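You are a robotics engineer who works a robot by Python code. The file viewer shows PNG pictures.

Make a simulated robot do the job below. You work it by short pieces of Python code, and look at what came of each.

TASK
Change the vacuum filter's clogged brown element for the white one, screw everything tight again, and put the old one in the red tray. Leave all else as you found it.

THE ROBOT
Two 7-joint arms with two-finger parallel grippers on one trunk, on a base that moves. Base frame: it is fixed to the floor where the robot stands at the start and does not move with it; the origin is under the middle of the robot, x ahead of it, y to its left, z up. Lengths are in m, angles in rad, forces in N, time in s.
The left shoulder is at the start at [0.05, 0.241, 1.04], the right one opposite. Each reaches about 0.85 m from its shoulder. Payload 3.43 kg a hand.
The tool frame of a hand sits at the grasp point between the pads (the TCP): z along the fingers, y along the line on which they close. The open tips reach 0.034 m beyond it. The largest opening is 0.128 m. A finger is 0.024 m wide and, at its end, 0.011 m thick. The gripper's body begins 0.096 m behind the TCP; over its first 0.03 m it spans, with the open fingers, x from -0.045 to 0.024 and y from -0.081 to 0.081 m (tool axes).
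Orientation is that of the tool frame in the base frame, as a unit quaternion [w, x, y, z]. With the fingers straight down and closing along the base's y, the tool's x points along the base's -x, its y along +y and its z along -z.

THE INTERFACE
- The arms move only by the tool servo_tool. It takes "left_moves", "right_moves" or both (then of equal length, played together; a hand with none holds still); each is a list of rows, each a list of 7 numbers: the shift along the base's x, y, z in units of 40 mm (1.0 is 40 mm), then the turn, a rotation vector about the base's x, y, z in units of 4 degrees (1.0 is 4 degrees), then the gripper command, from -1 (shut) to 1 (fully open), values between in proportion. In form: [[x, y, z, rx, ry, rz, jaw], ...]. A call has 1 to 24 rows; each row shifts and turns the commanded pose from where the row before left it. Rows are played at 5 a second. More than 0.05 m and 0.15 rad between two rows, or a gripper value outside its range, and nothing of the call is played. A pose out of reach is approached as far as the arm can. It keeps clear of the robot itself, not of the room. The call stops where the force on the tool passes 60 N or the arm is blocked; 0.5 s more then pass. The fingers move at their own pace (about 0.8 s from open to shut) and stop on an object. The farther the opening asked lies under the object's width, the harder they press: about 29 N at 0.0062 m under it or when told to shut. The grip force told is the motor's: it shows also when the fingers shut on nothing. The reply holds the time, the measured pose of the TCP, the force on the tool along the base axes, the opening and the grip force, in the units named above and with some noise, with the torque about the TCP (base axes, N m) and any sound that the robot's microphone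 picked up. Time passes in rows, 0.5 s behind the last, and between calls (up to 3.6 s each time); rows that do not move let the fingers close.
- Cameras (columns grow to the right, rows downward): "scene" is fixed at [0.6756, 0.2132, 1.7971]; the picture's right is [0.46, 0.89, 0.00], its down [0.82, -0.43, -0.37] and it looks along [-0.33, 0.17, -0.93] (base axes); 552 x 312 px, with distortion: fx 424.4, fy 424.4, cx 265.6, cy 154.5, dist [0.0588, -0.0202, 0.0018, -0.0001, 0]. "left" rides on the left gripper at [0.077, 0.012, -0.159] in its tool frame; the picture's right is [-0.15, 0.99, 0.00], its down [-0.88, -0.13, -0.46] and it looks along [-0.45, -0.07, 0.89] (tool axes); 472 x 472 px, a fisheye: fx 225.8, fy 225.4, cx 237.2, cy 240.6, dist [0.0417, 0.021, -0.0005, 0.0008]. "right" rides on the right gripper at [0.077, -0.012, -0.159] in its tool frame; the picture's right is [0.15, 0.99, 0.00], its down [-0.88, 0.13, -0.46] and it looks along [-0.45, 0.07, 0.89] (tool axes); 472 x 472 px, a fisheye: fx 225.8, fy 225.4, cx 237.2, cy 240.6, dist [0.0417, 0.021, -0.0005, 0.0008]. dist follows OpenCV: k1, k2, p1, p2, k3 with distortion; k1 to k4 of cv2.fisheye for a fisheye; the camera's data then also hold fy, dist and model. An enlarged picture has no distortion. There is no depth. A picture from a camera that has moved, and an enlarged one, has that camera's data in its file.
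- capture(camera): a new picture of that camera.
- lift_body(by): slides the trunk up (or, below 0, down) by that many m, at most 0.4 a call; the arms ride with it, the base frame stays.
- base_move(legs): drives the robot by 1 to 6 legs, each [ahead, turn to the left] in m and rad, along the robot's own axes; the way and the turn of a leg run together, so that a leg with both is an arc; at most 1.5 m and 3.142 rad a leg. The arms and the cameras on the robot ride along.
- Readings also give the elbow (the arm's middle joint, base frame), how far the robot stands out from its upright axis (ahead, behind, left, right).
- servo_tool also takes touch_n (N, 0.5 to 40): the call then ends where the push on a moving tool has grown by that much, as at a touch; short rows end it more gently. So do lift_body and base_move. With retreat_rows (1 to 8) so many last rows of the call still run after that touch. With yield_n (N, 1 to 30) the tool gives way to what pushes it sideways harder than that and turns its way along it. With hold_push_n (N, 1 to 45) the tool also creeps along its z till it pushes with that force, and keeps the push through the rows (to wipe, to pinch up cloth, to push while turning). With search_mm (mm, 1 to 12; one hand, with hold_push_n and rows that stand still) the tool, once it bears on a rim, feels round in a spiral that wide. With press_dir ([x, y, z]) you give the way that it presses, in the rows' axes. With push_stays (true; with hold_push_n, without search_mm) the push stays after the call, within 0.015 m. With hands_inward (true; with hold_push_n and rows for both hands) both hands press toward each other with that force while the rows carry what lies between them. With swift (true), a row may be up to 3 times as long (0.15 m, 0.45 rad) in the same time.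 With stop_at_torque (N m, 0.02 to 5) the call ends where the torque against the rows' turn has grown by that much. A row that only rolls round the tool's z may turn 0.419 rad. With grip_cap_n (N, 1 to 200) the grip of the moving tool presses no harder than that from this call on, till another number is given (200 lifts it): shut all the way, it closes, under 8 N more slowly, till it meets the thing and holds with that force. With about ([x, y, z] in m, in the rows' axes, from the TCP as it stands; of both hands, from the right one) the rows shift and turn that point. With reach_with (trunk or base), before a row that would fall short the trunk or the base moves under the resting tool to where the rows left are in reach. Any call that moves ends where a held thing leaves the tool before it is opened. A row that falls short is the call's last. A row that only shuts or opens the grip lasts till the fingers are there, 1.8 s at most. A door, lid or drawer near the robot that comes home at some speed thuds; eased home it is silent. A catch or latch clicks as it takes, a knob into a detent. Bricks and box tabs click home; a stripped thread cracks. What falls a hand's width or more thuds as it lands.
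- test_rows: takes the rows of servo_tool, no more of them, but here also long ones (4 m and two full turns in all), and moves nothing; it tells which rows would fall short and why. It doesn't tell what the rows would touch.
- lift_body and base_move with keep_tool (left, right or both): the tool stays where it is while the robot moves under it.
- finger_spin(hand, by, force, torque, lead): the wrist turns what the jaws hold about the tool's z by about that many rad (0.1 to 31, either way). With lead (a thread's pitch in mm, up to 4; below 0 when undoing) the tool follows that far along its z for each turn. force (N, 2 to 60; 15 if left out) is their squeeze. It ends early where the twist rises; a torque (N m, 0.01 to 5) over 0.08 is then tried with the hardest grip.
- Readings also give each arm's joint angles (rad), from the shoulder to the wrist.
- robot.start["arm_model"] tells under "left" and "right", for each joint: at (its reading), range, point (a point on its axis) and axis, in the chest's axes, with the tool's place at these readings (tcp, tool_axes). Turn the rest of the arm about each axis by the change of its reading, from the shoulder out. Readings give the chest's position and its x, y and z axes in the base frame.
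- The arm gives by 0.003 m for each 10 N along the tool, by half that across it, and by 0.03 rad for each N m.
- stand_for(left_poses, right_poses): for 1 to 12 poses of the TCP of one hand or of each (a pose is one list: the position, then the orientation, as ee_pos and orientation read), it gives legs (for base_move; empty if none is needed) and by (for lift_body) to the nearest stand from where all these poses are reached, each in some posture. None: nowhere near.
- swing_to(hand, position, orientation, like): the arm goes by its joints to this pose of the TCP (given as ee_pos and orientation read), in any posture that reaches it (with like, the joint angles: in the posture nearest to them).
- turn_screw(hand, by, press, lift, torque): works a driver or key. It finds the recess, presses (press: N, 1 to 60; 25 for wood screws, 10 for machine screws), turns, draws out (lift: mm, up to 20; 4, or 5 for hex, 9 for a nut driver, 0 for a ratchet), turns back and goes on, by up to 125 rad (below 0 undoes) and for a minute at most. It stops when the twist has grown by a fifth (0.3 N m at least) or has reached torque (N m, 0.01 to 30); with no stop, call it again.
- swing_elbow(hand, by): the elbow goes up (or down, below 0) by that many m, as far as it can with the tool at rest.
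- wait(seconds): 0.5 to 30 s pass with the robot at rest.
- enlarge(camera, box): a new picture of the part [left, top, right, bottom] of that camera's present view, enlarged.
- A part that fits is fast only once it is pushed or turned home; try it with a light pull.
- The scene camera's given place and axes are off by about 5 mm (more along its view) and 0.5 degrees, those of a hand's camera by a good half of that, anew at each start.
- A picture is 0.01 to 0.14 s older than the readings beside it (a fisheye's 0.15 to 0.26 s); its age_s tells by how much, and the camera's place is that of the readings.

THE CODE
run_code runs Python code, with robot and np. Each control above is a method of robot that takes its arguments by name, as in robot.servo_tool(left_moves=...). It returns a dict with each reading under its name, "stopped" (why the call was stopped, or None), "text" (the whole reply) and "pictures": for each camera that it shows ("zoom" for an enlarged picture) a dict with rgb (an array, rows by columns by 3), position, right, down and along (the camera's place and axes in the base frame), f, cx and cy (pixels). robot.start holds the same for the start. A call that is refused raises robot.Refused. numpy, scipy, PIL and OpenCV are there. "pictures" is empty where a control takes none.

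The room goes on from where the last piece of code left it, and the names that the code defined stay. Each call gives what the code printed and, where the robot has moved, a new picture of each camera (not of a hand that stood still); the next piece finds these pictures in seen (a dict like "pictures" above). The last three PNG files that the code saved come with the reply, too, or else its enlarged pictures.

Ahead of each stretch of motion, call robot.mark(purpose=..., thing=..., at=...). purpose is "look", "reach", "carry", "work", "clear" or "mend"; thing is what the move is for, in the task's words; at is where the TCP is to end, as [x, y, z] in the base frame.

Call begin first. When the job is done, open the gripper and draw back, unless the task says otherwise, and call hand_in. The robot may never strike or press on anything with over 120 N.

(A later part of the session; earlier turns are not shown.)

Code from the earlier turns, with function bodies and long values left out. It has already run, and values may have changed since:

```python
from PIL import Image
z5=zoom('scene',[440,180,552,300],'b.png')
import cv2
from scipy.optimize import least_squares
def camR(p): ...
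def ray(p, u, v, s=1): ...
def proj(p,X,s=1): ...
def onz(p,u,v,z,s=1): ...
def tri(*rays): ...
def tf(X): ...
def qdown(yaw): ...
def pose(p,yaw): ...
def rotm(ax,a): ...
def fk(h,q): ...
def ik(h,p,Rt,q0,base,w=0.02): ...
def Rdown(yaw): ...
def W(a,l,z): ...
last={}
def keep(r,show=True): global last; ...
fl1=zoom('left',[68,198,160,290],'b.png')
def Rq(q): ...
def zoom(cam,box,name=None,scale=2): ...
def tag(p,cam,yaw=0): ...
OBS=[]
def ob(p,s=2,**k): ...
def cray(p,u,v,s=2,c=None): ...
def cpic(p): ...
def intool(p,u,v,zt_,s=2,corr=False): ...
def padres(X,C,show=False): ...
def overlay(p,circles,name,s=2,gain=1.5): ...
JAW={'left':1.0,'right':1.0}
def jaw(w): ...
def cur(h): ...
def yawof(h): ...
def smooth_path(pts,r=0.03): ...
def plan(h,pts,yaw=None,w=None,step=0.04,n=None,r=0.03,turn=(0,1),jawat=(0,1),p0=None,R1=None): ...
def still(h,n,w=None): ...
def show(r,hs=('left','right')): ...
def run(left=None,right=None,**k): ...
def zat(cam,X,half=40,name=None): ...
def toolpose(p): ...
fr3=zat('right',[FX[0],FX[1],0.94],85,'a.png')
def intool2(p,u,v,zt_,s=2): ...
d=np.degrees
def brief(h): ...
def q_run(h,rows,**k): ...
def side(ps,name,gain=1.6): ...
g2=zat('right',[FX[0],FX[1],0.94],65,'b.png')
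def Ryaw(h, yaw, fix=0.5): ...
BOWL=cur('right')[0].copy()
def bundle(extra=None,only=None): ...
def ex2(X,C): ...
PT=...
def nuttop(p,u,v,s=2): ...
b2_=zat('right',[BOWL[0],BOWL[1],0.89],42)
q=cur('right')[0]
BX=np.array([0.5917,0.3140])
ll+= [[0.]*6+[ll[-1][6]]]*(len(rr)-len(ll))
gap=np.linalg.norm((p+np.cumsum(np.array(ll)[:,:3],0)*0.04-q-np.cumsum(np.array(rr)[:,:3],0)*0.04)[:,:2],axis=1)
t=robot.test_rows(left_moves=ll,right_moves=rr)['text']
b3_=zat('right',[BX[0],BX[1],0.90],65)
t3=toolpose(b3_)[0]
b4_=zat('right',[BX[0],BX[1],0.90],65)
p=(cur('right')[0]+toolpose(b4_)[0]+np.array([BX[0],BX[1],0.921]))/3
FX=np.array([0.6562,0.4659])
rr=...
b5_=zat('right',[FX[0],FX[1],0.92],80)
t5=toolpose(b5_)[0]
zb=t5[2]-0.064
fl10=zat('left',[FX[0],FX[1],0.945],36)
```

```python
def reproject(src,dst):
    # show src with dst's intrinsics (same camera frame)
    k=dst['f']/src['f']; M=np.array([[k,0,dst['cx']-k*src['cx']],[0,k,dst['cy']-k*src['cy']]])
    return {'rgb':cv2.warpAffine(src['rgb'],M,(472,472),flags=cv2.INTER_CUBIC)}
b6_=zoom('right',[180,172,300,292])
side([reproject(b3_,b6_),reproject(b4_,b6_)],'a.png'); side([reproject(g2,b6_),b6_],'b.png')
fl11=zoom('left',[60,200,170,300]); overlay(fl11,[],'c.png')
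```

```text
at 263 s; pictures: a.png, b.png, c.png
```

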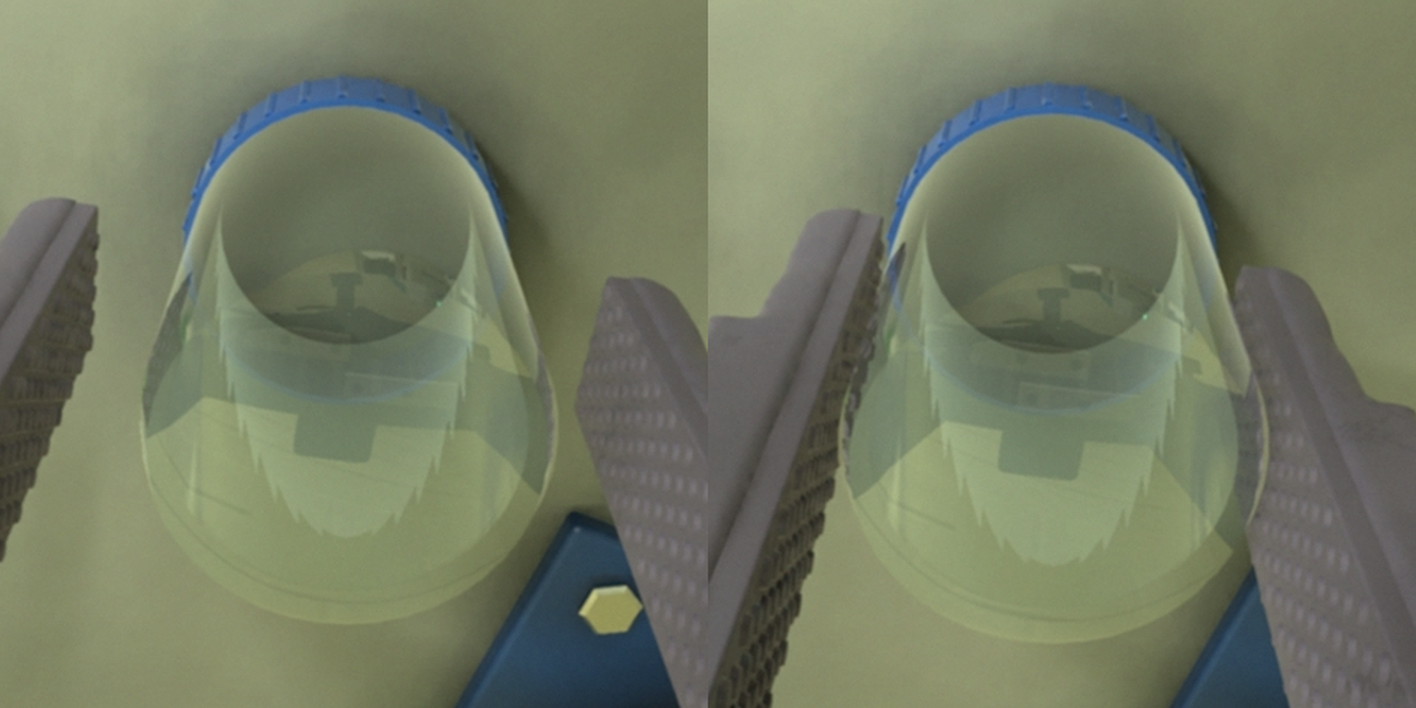

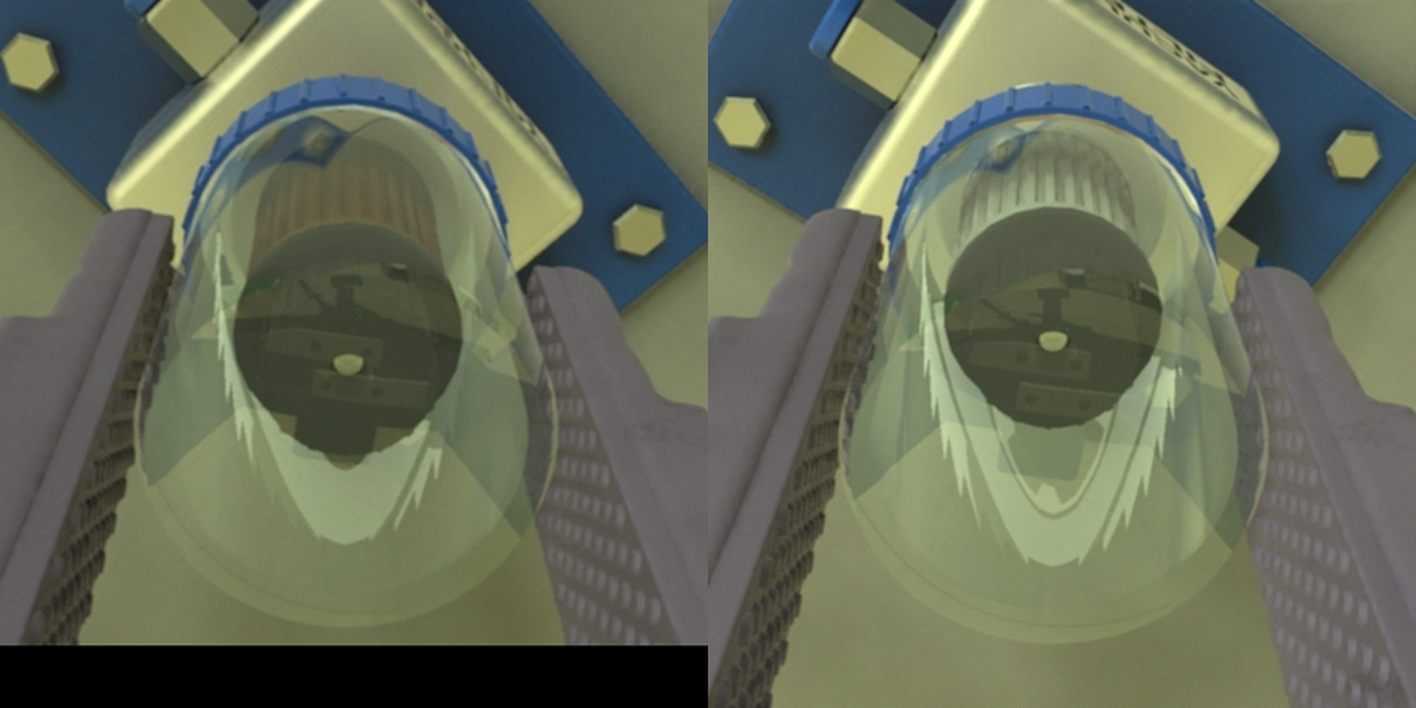

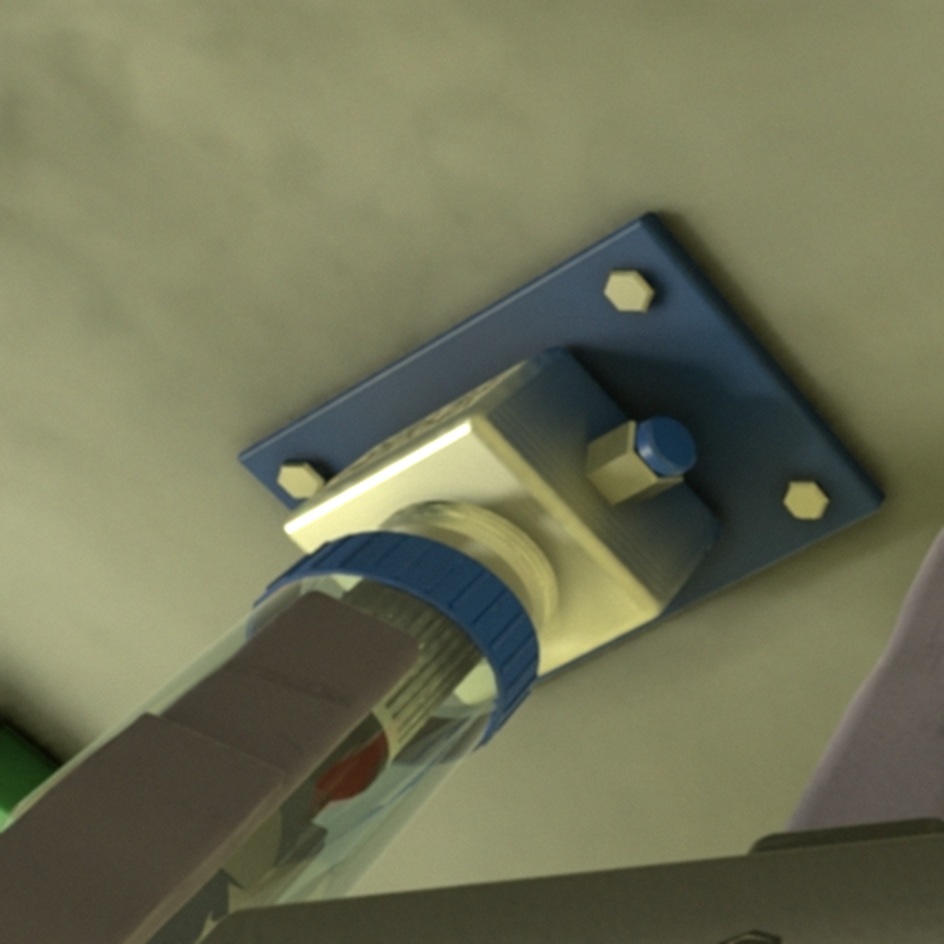

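```python
def refine(obs):
    rs=[(cray(p,u,v,s),PT[n]) for p,n,u,v,s in obs]
    def f(e):
        out=[]
        for (o,dd),X in rs:
            v=X-o-e[:3]; v/=np.linalg.norm(v); out+=list(np.cross(v,dd+np.cross(e[3:],dd))/0.0005)
        return np.r_[out,e/np.array([0.0007]*3+[0.0015]*3)]
    return least_squares(f,np.zeros(6),x_scale=1e-3).x
def eray(p,u,v,e,s=2):
    o,dd=cray(p,u,v,s); return o+e[:3],dd+np.cross(e[3:],dd)
def blue_edge(p,c,r,angs):
    # outer edge of the blue collar along radial lines in the picture
    q=cpic(p); im=cv2.GaussianBlur(p['rgb'].astype(np.float32),(0,0),0.7); bl=(im[...,2]-im[...,0]); out=[]
    from scipy.ndimage import map_coordinates
    for a in angs:
        rr_=np.linspace(r+0.006,r-0.004,101); P=proj(q,np.array(c)+rr_[:,None]*np.array([np.cos(a),np.sin(a),0]))
        v=map_coordinates(bl,[P[:,1],P[:,0]],order=1)
        if v.max()<8 or v[0]>0: continue
        i0=np.argmax(v>5); lo=v[max(0,i0-15)]; hi=v[i0:i0+15].max(); i=max(0,i0-15)+np.argmax(v[max(0,i0-15):]>(lo+hi)/2); out.append(P[i])
    return out
def fit_collar(views,z0):
    R_=[]
    for p,e in views:
        a0=np.arctan2(p['position'][1]-FX[1],p['position'][0]-FX[0])
        R_+=[eray(p,u,v,e,1) for u,v in blue_edge(p,[FX[0],FX[1],z0],0.0285,a0+np.linspace(-1.0,1.0,41))]
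    def f(x): return [np.linalg.norm((o+dd*(x[2]-o[2])/dd[2])[:2]-x[:2])-x[3] for o,dd in R_]+[(x[3]-0.0283)*0.5]
    s=least_squares(f,[FX[0],FX[1],z0,0.0285],loss='soft_l1',f_scale=0.0003,x_scale=1e-3); return s.x,len(R_),np.std(s.fun)
eR=refine([(b5_,'b2',338,136,2),(b5_,'b3',183,407,2),(b5_,'b1',756,437,2)]); eL=refine([(fl11,'b2',299,481,2),(fl11,'b1',628,291,2),(fl11,'b4',805,500,2)])
print(eR,eL)
x,n,sd=fit_collar([(b5_,eR),(fl10,eL)],0.93); print(x,n,sd,'offset',x[:2]-PT['stud'][:2])
# the same for the bowl as it was found
e1_=refine([o for o in OBS if o[0] is fr3]); e2_=refine([o for o in OBS if o[0] is fl1])
x0,n,sd=fit_collar([(fr3,e1_),(fl1,e2_)],0.912); print('as found',x0,n,sd)
```

```text
[ 0.0004  0.0013  0.0014  0.0026 -0.0003  0.0002] [ 0.0006  0.0004 -0.0005  0.0017 -0.001   0.0002]
[0.6571 0.4664 0.9302 0.0277] 82 0.00014127139694939983 offset [0.0008 0.0007]
as found [0.6569 0.4651 0.9068 0.0278] 81 0.0003131629590645068
at 263 s; pictures: none, as the robot has not moved
```

```python
zc0=last['right_ee_pos'][2]
rows=[[-0.0008/0.08,-0.0010/0.08,-0.002/0.04,0,0,0,-1.0]]*2+[[0,0,-0.0015/0.04,0,0,0,-1.0]]*13
q_run('right',rows,touch_n=5)
b7_=zat('right',[FX[0],FX[1],0.92],80); fl12=zat('left',[FX[0],FX[1],0.945],36)
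overlay(b7_,[],'a.png'); overlay(fl12,[],'b.png')
```

```text
266.0 [0.6553 0.4648 0.9776] yaw 0.597 tilt [-0.0019 -0.0006] F [0.3, 0.8, -0.1] T [-0.03, -0.07, 0.05] w 0.0545 28.5 stopped in row 12 (right hand): the force on the tool changed by as much as was asked; the commanded pose now lies on the row's line, as far along as the tool got []
at 266 s; pictures: scene, right, a.png, b.png
```

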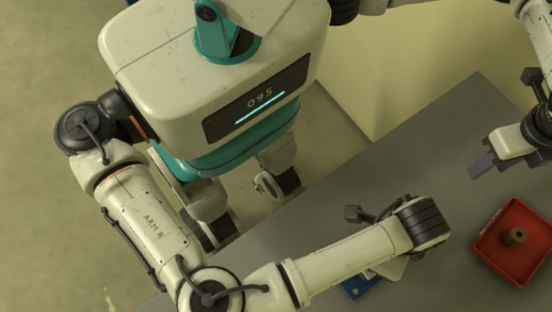

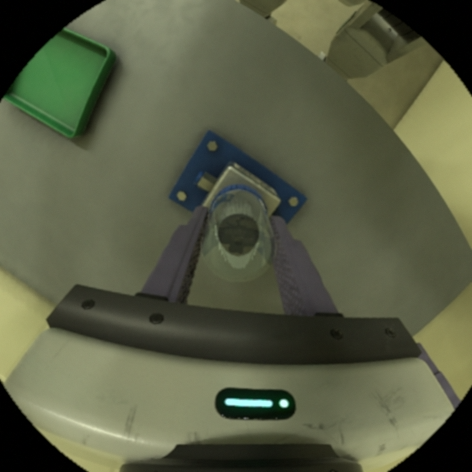

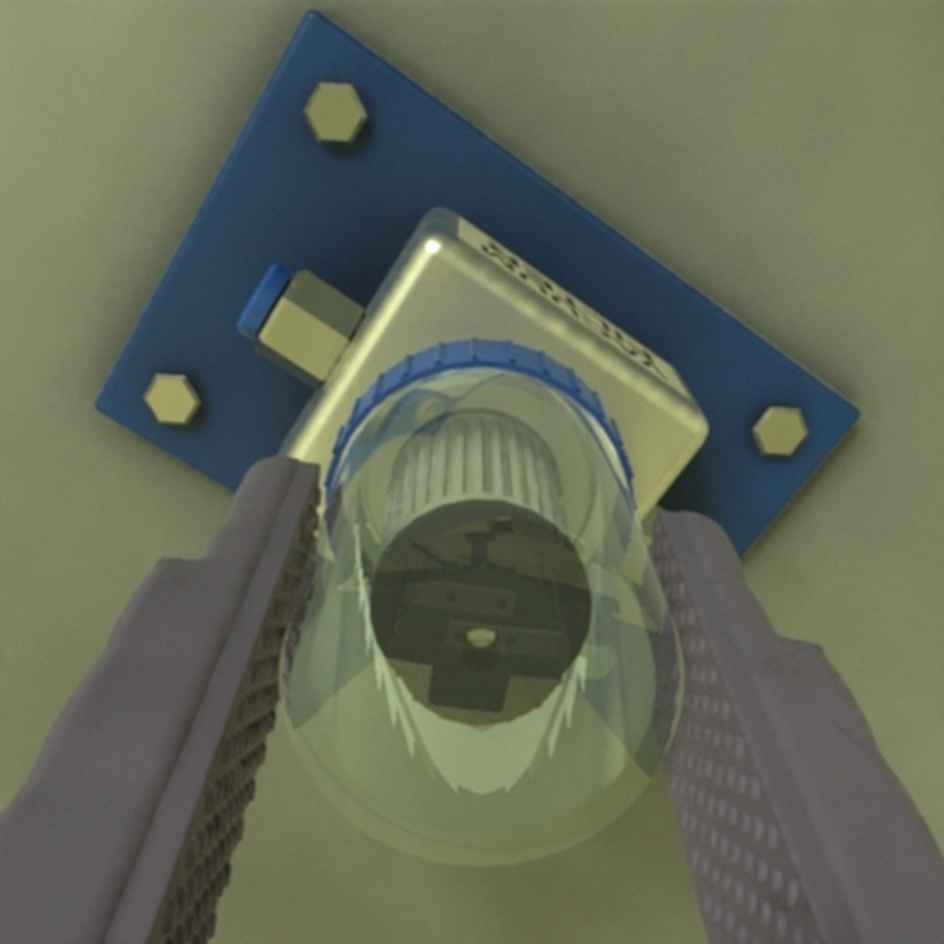

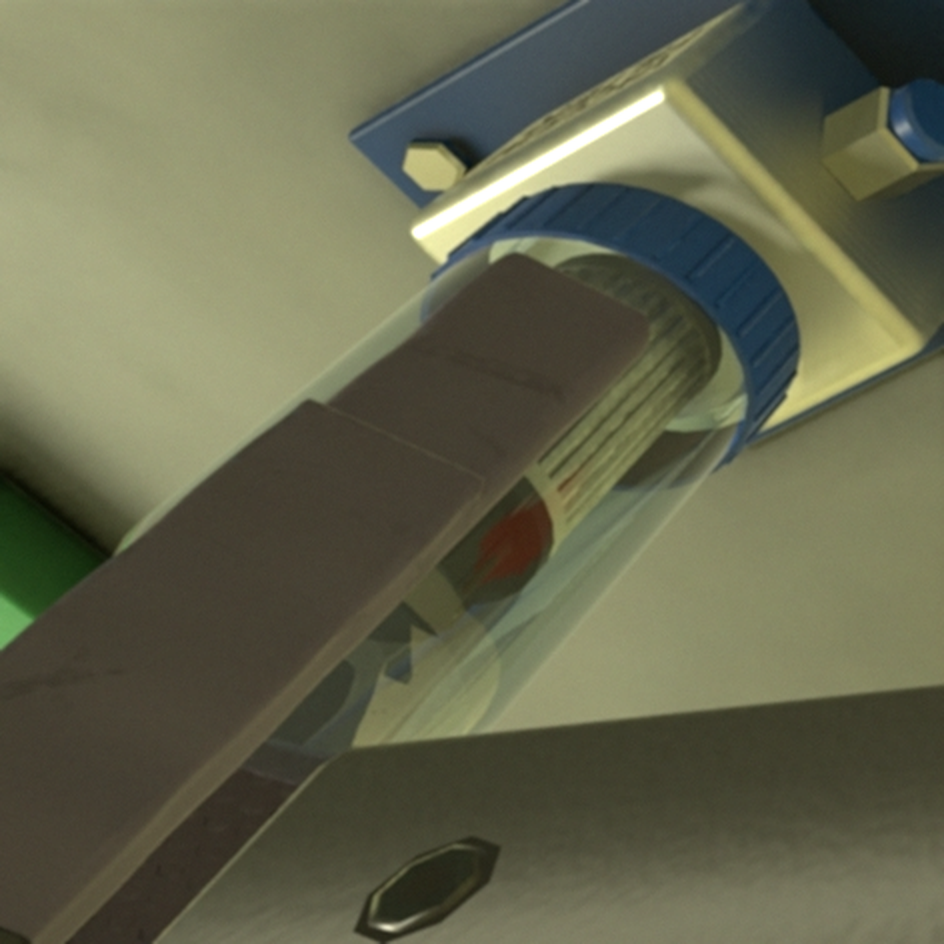

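```python
eR=refine([(b7_,'b2',336,112,2),(b7_,'b3',172,399,2),(b7_,'b1',780,431,2)])
x,n,sd=fit_collar([(b7_,eR),(fl12,eL)],0.915); print(x,n,sd,'offset',x[:2]-PT['stud'][:2])
assert np.linalg.norm(x[:2]-PT['stud'][:2])<0.0012
y0=yawof('right'); ecc=0.0014; da=-0.145
rows=[]
for i in range(18):
    a,b=y0+i*da,y0+(i+1)*da
    dv=-ecc*np.array([np.cos(b)-np.cos(a),np.sin(b)-np.sin(a)])
    rows.append([dv[0]/0.04,dv[1]/0.04,0,0,0,d(da)/4,-1.0])
robot.mark(purpose='work',thing="vacuum filter's clear bowl (screw tight)",at=[float(FX[0]),float(FX[1]),0.97])
q_run('right',rows,hold_push_n=4,stop_at_torque=0.3)
b8_=zat('right',[FX[0],FX[1],0.92],80); fl13=zat('left',[FX[0],FX[1],0.945],36)
overlay(b8_,[],'a.png'); side([fl12,fl13],'b.png')
```

```text
[0.6563 0.4654 0.914  0.0277] 82 0.0001476088389360116 offset [-0.0001 -0.0002]
270.0 [0.6568 0.4659 0.9771] yaw -2.017 tilt [ 0.0004 -0.0045] F [-1.9, -1.9, 3.3] T [0.03, -0.1, 0.05] w 0.0545 28.9 None []
at 270 s; pictures: scene, right, a.png, b.png
```

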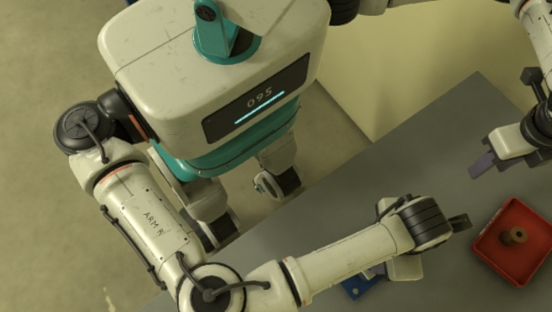

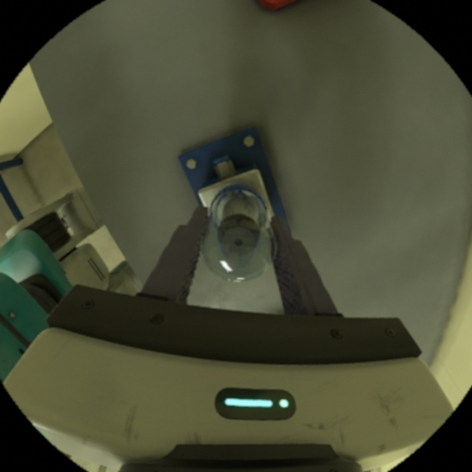

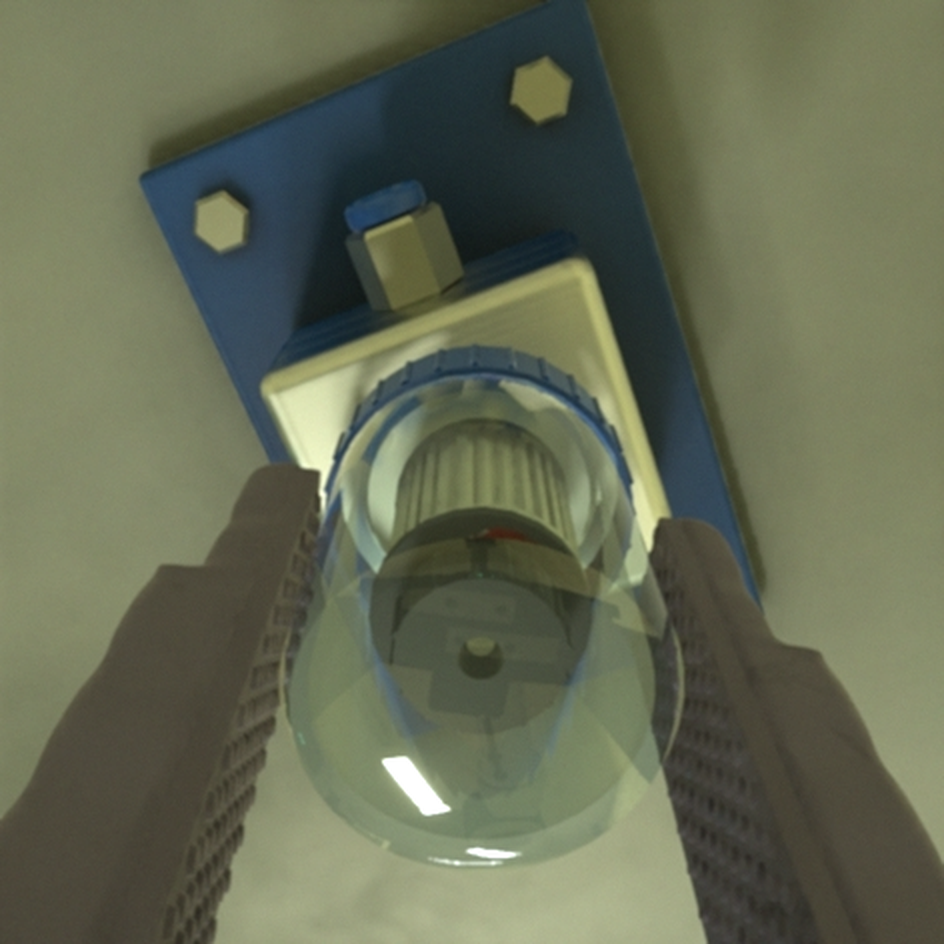

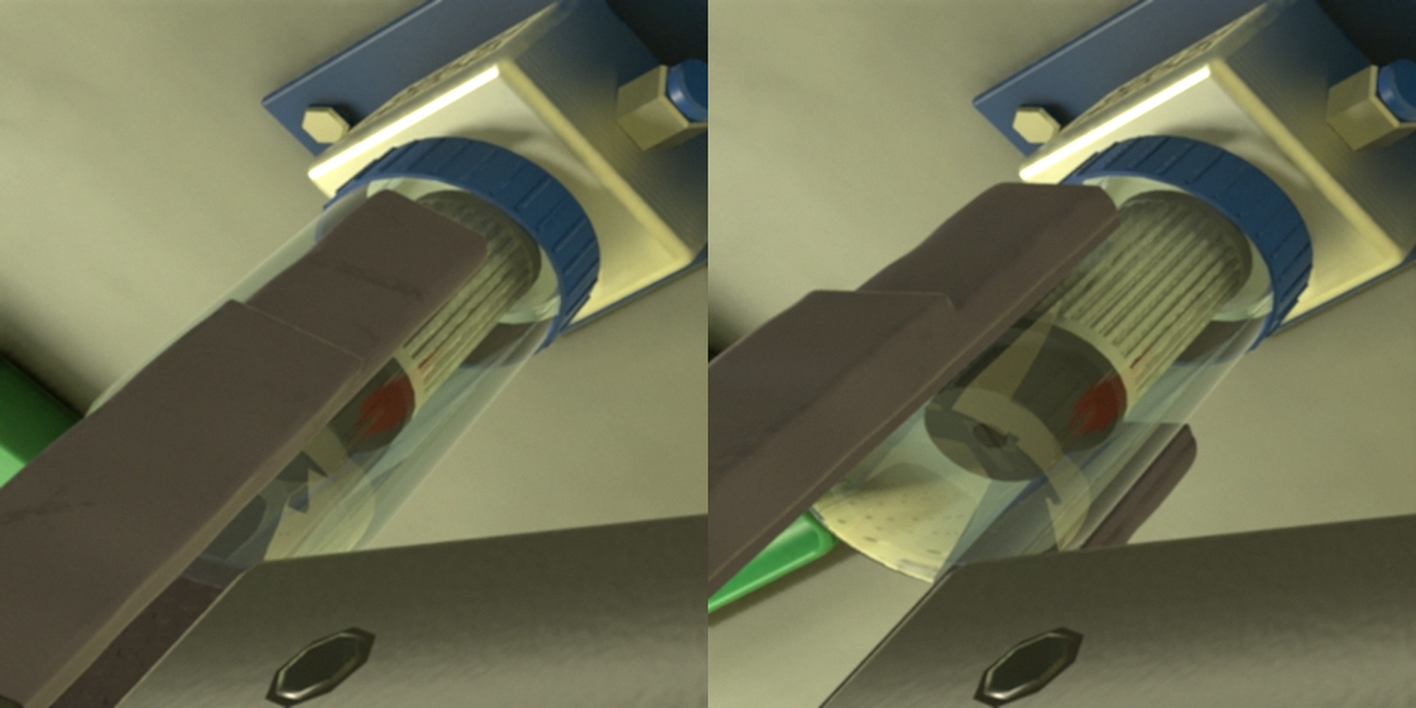

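```python
t8=toolpose(b8_)[0]; off=intool2(b8_,480,659,0.977-0.9842); print('nut hole in tool',off)
y1=yawof('right'); dv=0.0013*np.array([np.cos(y1),np.sin(y1)])
rows=still('right',1,0.066)+[[dv[0]/0.04/10,dv[1]/0.04/10,0.001/0.04/10,0,0,d(0.142)/4,jaw(0.066)]]*10
q_run('right',rows)
r=robot.finger_spin(hand='right',by=24,force=25,torque=0.6,lead=2.2); keep(r,False); show(r,['right'])
b9_=zat('right',[FX[0],FX[1],0.92],80); fl14=zat('left',[FX[0],FX[1],0.945],36)
overlay(b9_,[],'a.png'); side([fl13,fl14],'b.png')
```

```text
nut hole in tool [-0.0006 -0.0007 -0.0072]
273.2 [0.6566 0.4655 0.9756] yaw -0.587 tilt [0. 0.] F [0.8, 0.3, 0.1] T [0.0, -0.06, 0.01] w 0.0663 0.0 None []
clock: 316.1
right_ee_pos: [0.6561, 0.4662, 0.9719]
right_orientation: [-0.001, 0.678, 0.735, 0.001]
right_contact_force: [-0.4, 0.3, 0.9]
right_mean force: [-0.36, 0.21, -0.17]
right_wrist_torque: [-0.03, -0.01, -0.01]
right_grip_width: 0.0673
right_gripper_force: 0.0
right_joint angles: [1.606, 0.014, -1.578, 1.374, -1.536, 1.571, -0.136]
chest position: [0.229, 0.334, 1.1958]
fingers rolled: 16.424
strokes: 8
stopped: the twist at the wrist rose to the torque asked for
at 316 s; pictures: scene, right, a.png, b.png
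```

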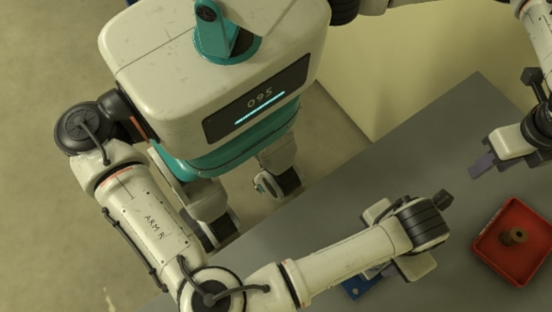

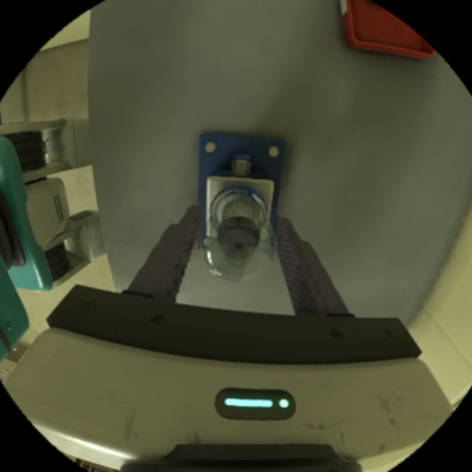

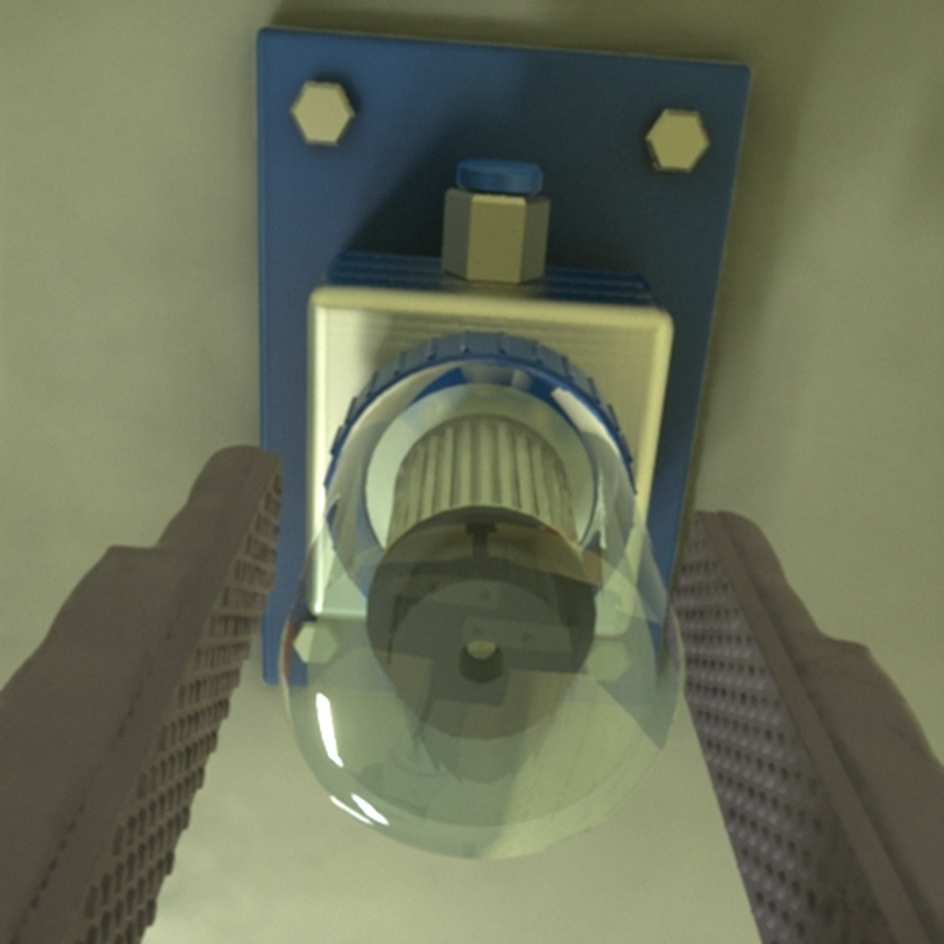

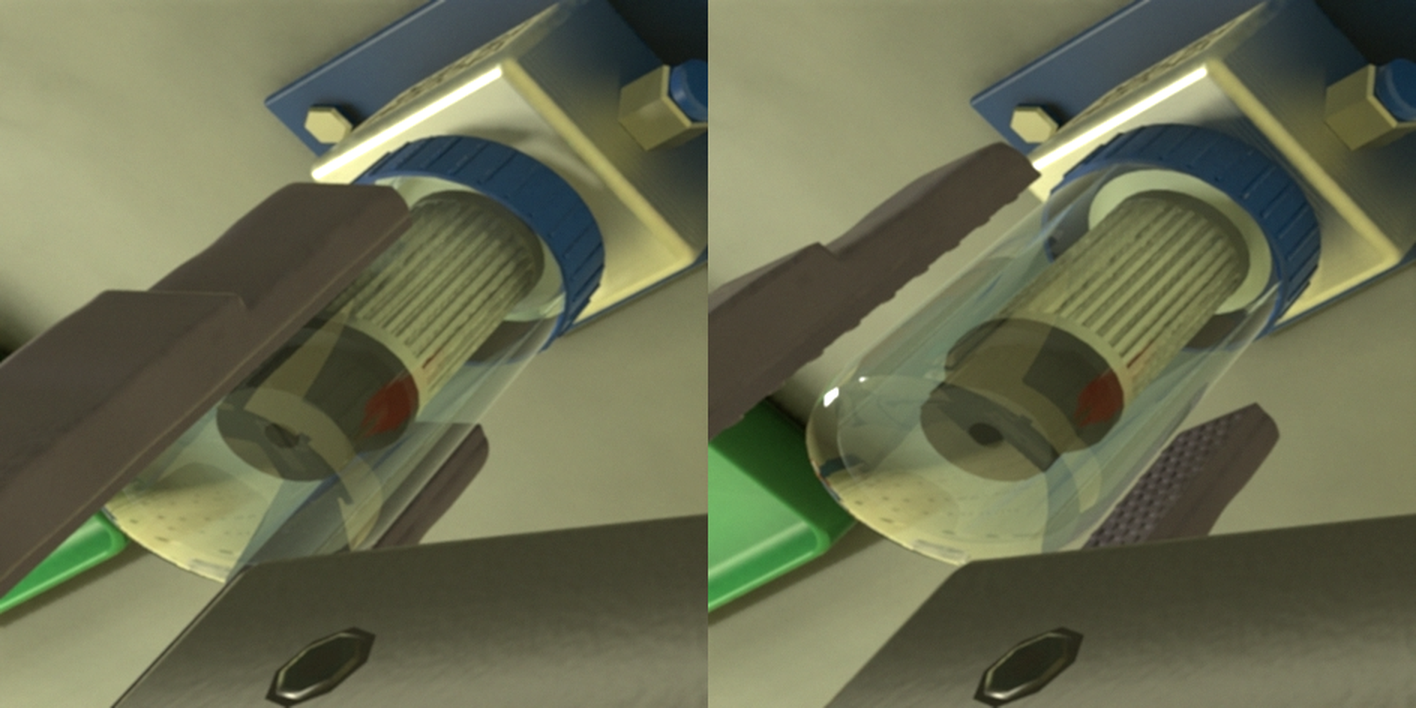

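```python
eR=refine([(b9_,'b1',323,112,2),(b9_,'b4',678,139,2),(b9_,'b2',315,643,2)])
x,n,sd=fit_collar([(b9_,eR),(fl14,eL)],0.909); print(x,n,sd)
def collar_z(p,e,z0=0.909):
    a0=np.arctan2(p['position'][1]-FX[1],p['position'][0]-FX[0])
    R_=[eray(p,u,v,e,1) for u,v in blue_edge(p,[FX[0],FX[1],z0],0.0285,a0+np.linspace(-0.9,0.9,41))]
    return least_squares(lambda x:[np.linalg.norm((o+dd*(x[0]-o[2])/dd[2])[:2]-PT['stud'][:2])-0.0277 for o,dd in R_],[z0],loss='soft_l1',f_scale=0.0003,x_scale=1e-3).x
print('now',collar_z(fl14,eL),collar_z(b9_,eR),'found',collar_z(fl1,e2_),collar_z(fr3,e1_),'thread start',collar_z(fl12,eL,0.914))
q_run('right',[[0,0,0,0,0,0,jaw(0.06)],[0,0,0,0,0,0,-1.0]])
for i in range(6):
    q_run('right',[[0,0,0,0,0,d(-0.06)/4,-1.0]])
    if last['right_wrist_torque'][2]>0.58 or last['right_grip_width']>0.0555 or last['stopped']: break
fl15=zat('left',[FX[0],FX[1],0.945],36); side([fl14,fl15],'b.png')
```

```text
[0.6559 0.4668 0.9068 0.0263] 81 0.001278076094045362
now [0.9073] [0.9081] found [0.9076] [0.9085] thread start [0.9141]
317.3 [0.656  0.4662 0.9719] yaw -1.487 tilt [-0.0001  0.0028] F [0.5, 0.5, -0.5] T [-0.02, -0.04, -0.02] w 0.0541 29.3 None [('left_mean force', [0.13, -0.1, 0.08]), ('right_mean force', [-0.29, -0.09, -0.18])]
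317.8 [0.6566 0.4662 0.9713] yaw -1.523 tilt [0. 0.] F [0.6, 0.8, -0.7] T [0.08, -0.15, 0.76] w 0.0543 28.8 None []
at 318 s; pictures: scene, right, b.png
```

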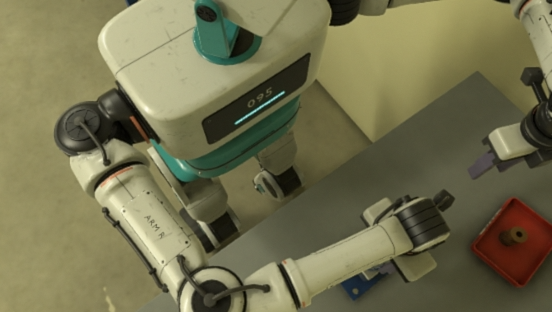

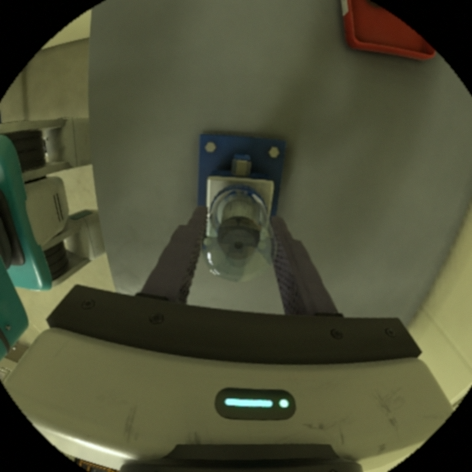

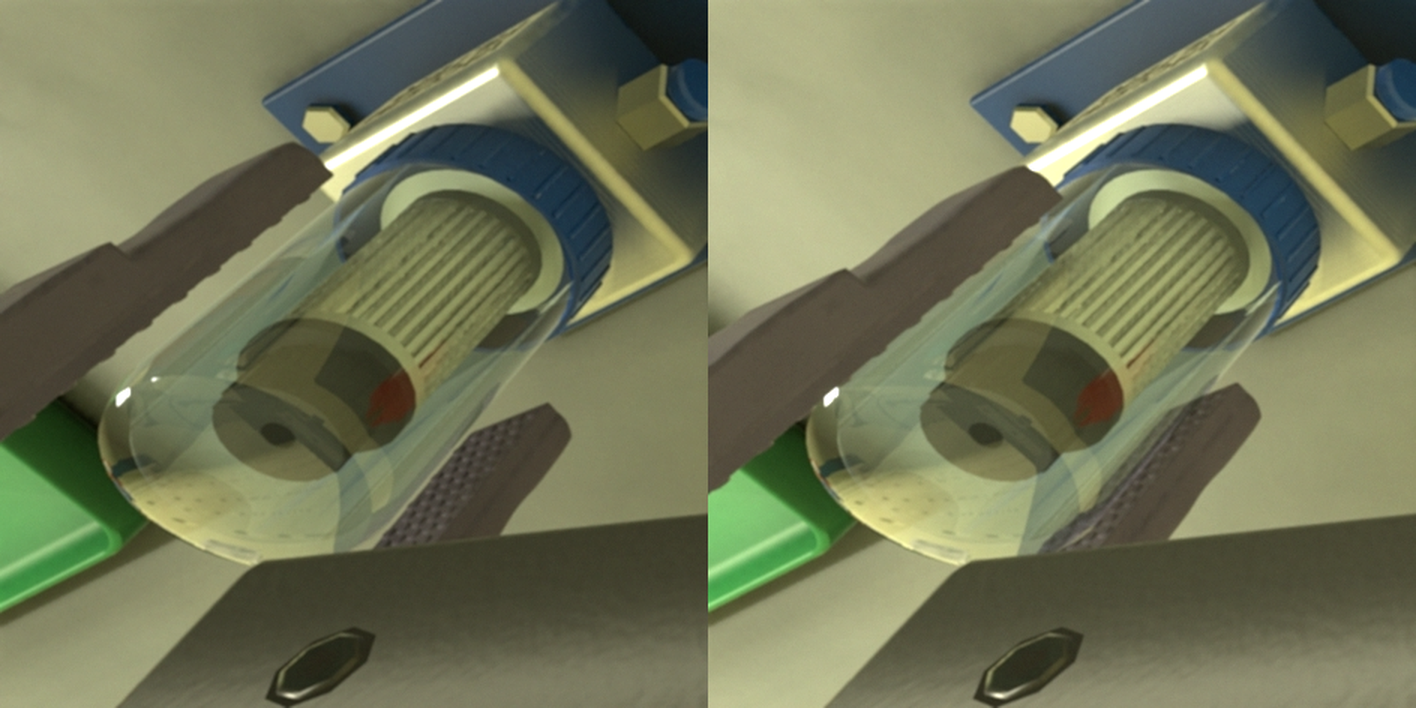

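```python
q=cur('right')[0]
robot.mark(purpose='clear',thing="vacuum filter's clear bowl",at=[0.57,0.29,1.10])
rows=still('right',2,0.08); JAW['right']=jaw(0.08)
rows+=plan('right',[[q[0],q[1],1.075],[0.57,0.29,1.10]],R1=Ryaw('right',-0.6,0),r=0.028,step=0.03,turn=(0.25,1))
print(len(rows),robot.test_rows(right_moves=rows)['text'])
run(right=rows)
f1=zat('right',[FX[0],FX[1],0.94],40); overlay(f1,[],'a.png')
f2=zoom('scene',[315,180,552,312],'b.png')
f3=zoom('scene',[440,180,552,300]); Image.fromarray(np.vstack([z5['rgb'],f3['rgb']])).save('c.png')
```

```text
16 every row is in reach
clock: 322.1
right_ee_pos: [0.5696, 0.2886, 1.1009]
right_orientation: [-0.001, 0.306, 0.952, 0.001]
right_contact_force: [-0.4, 0.4, 0.8]
right_wrist_torque: [-0.04, -0.05, -0.02]
right_grip_width: 0.0803
right_gripper_force: 0.0
right_joint angles: [1.85, 0.567, -1.37, 2.077, -1.189, 1.752, -0.792]
right joints allow a turn about the tool's z of: [4.538, -2.269]
chest position: [0.229, 0.3341, 1.1957]
at 322 s; pictures: scene, right, a.png, b.png, c.png
```

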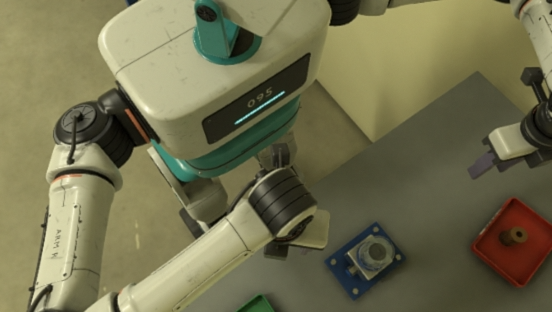

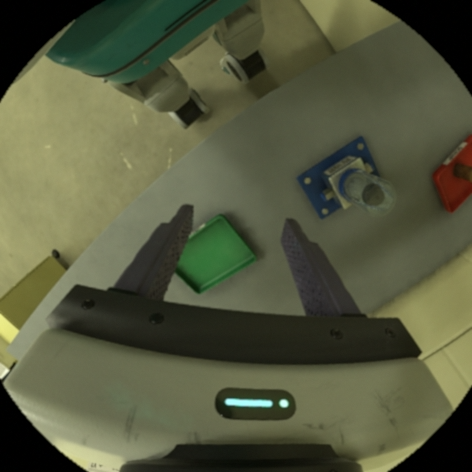

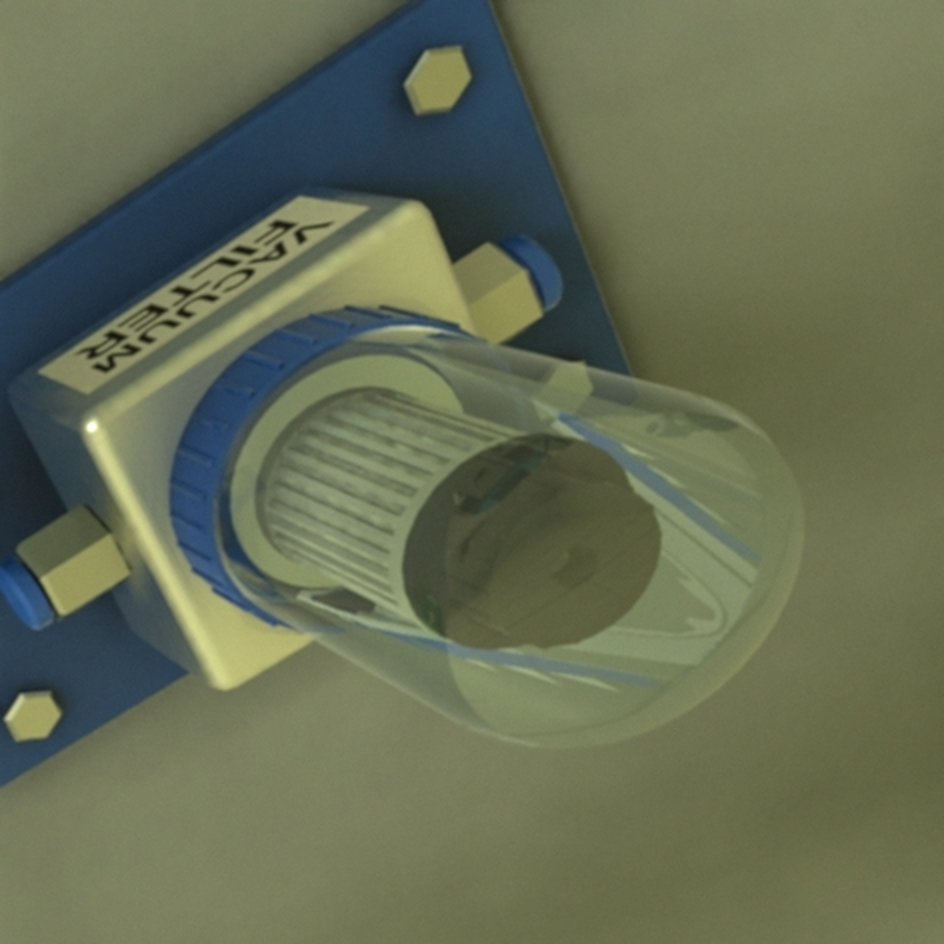

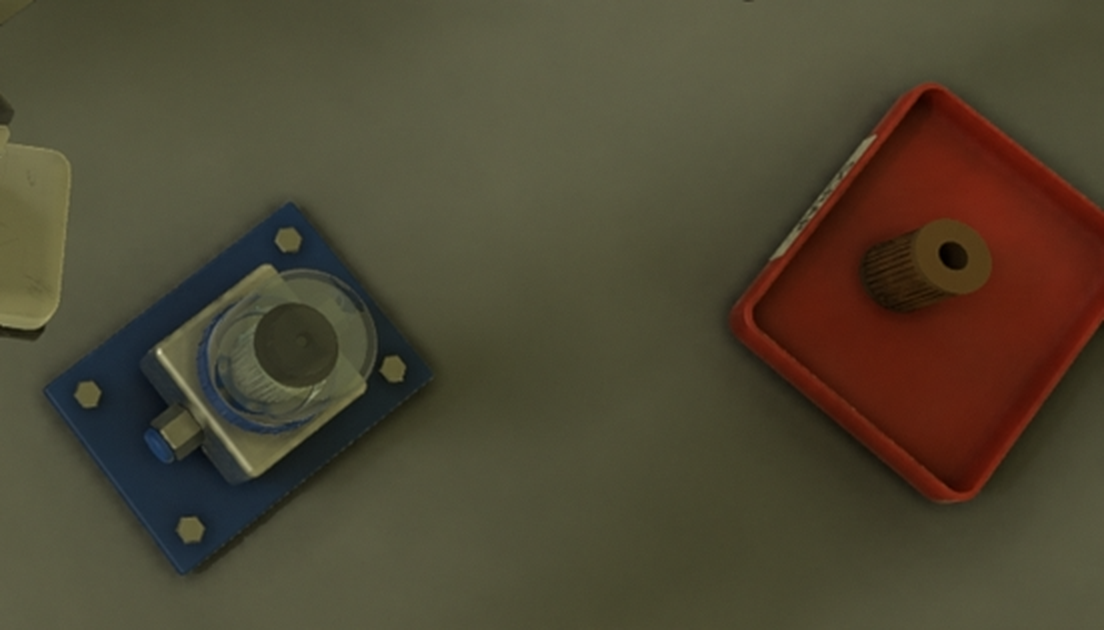

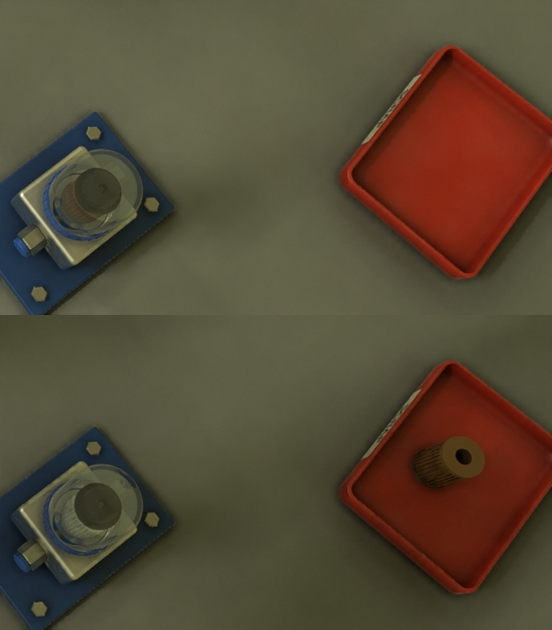

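Request:
hand_in()

```text
Handed in.
```

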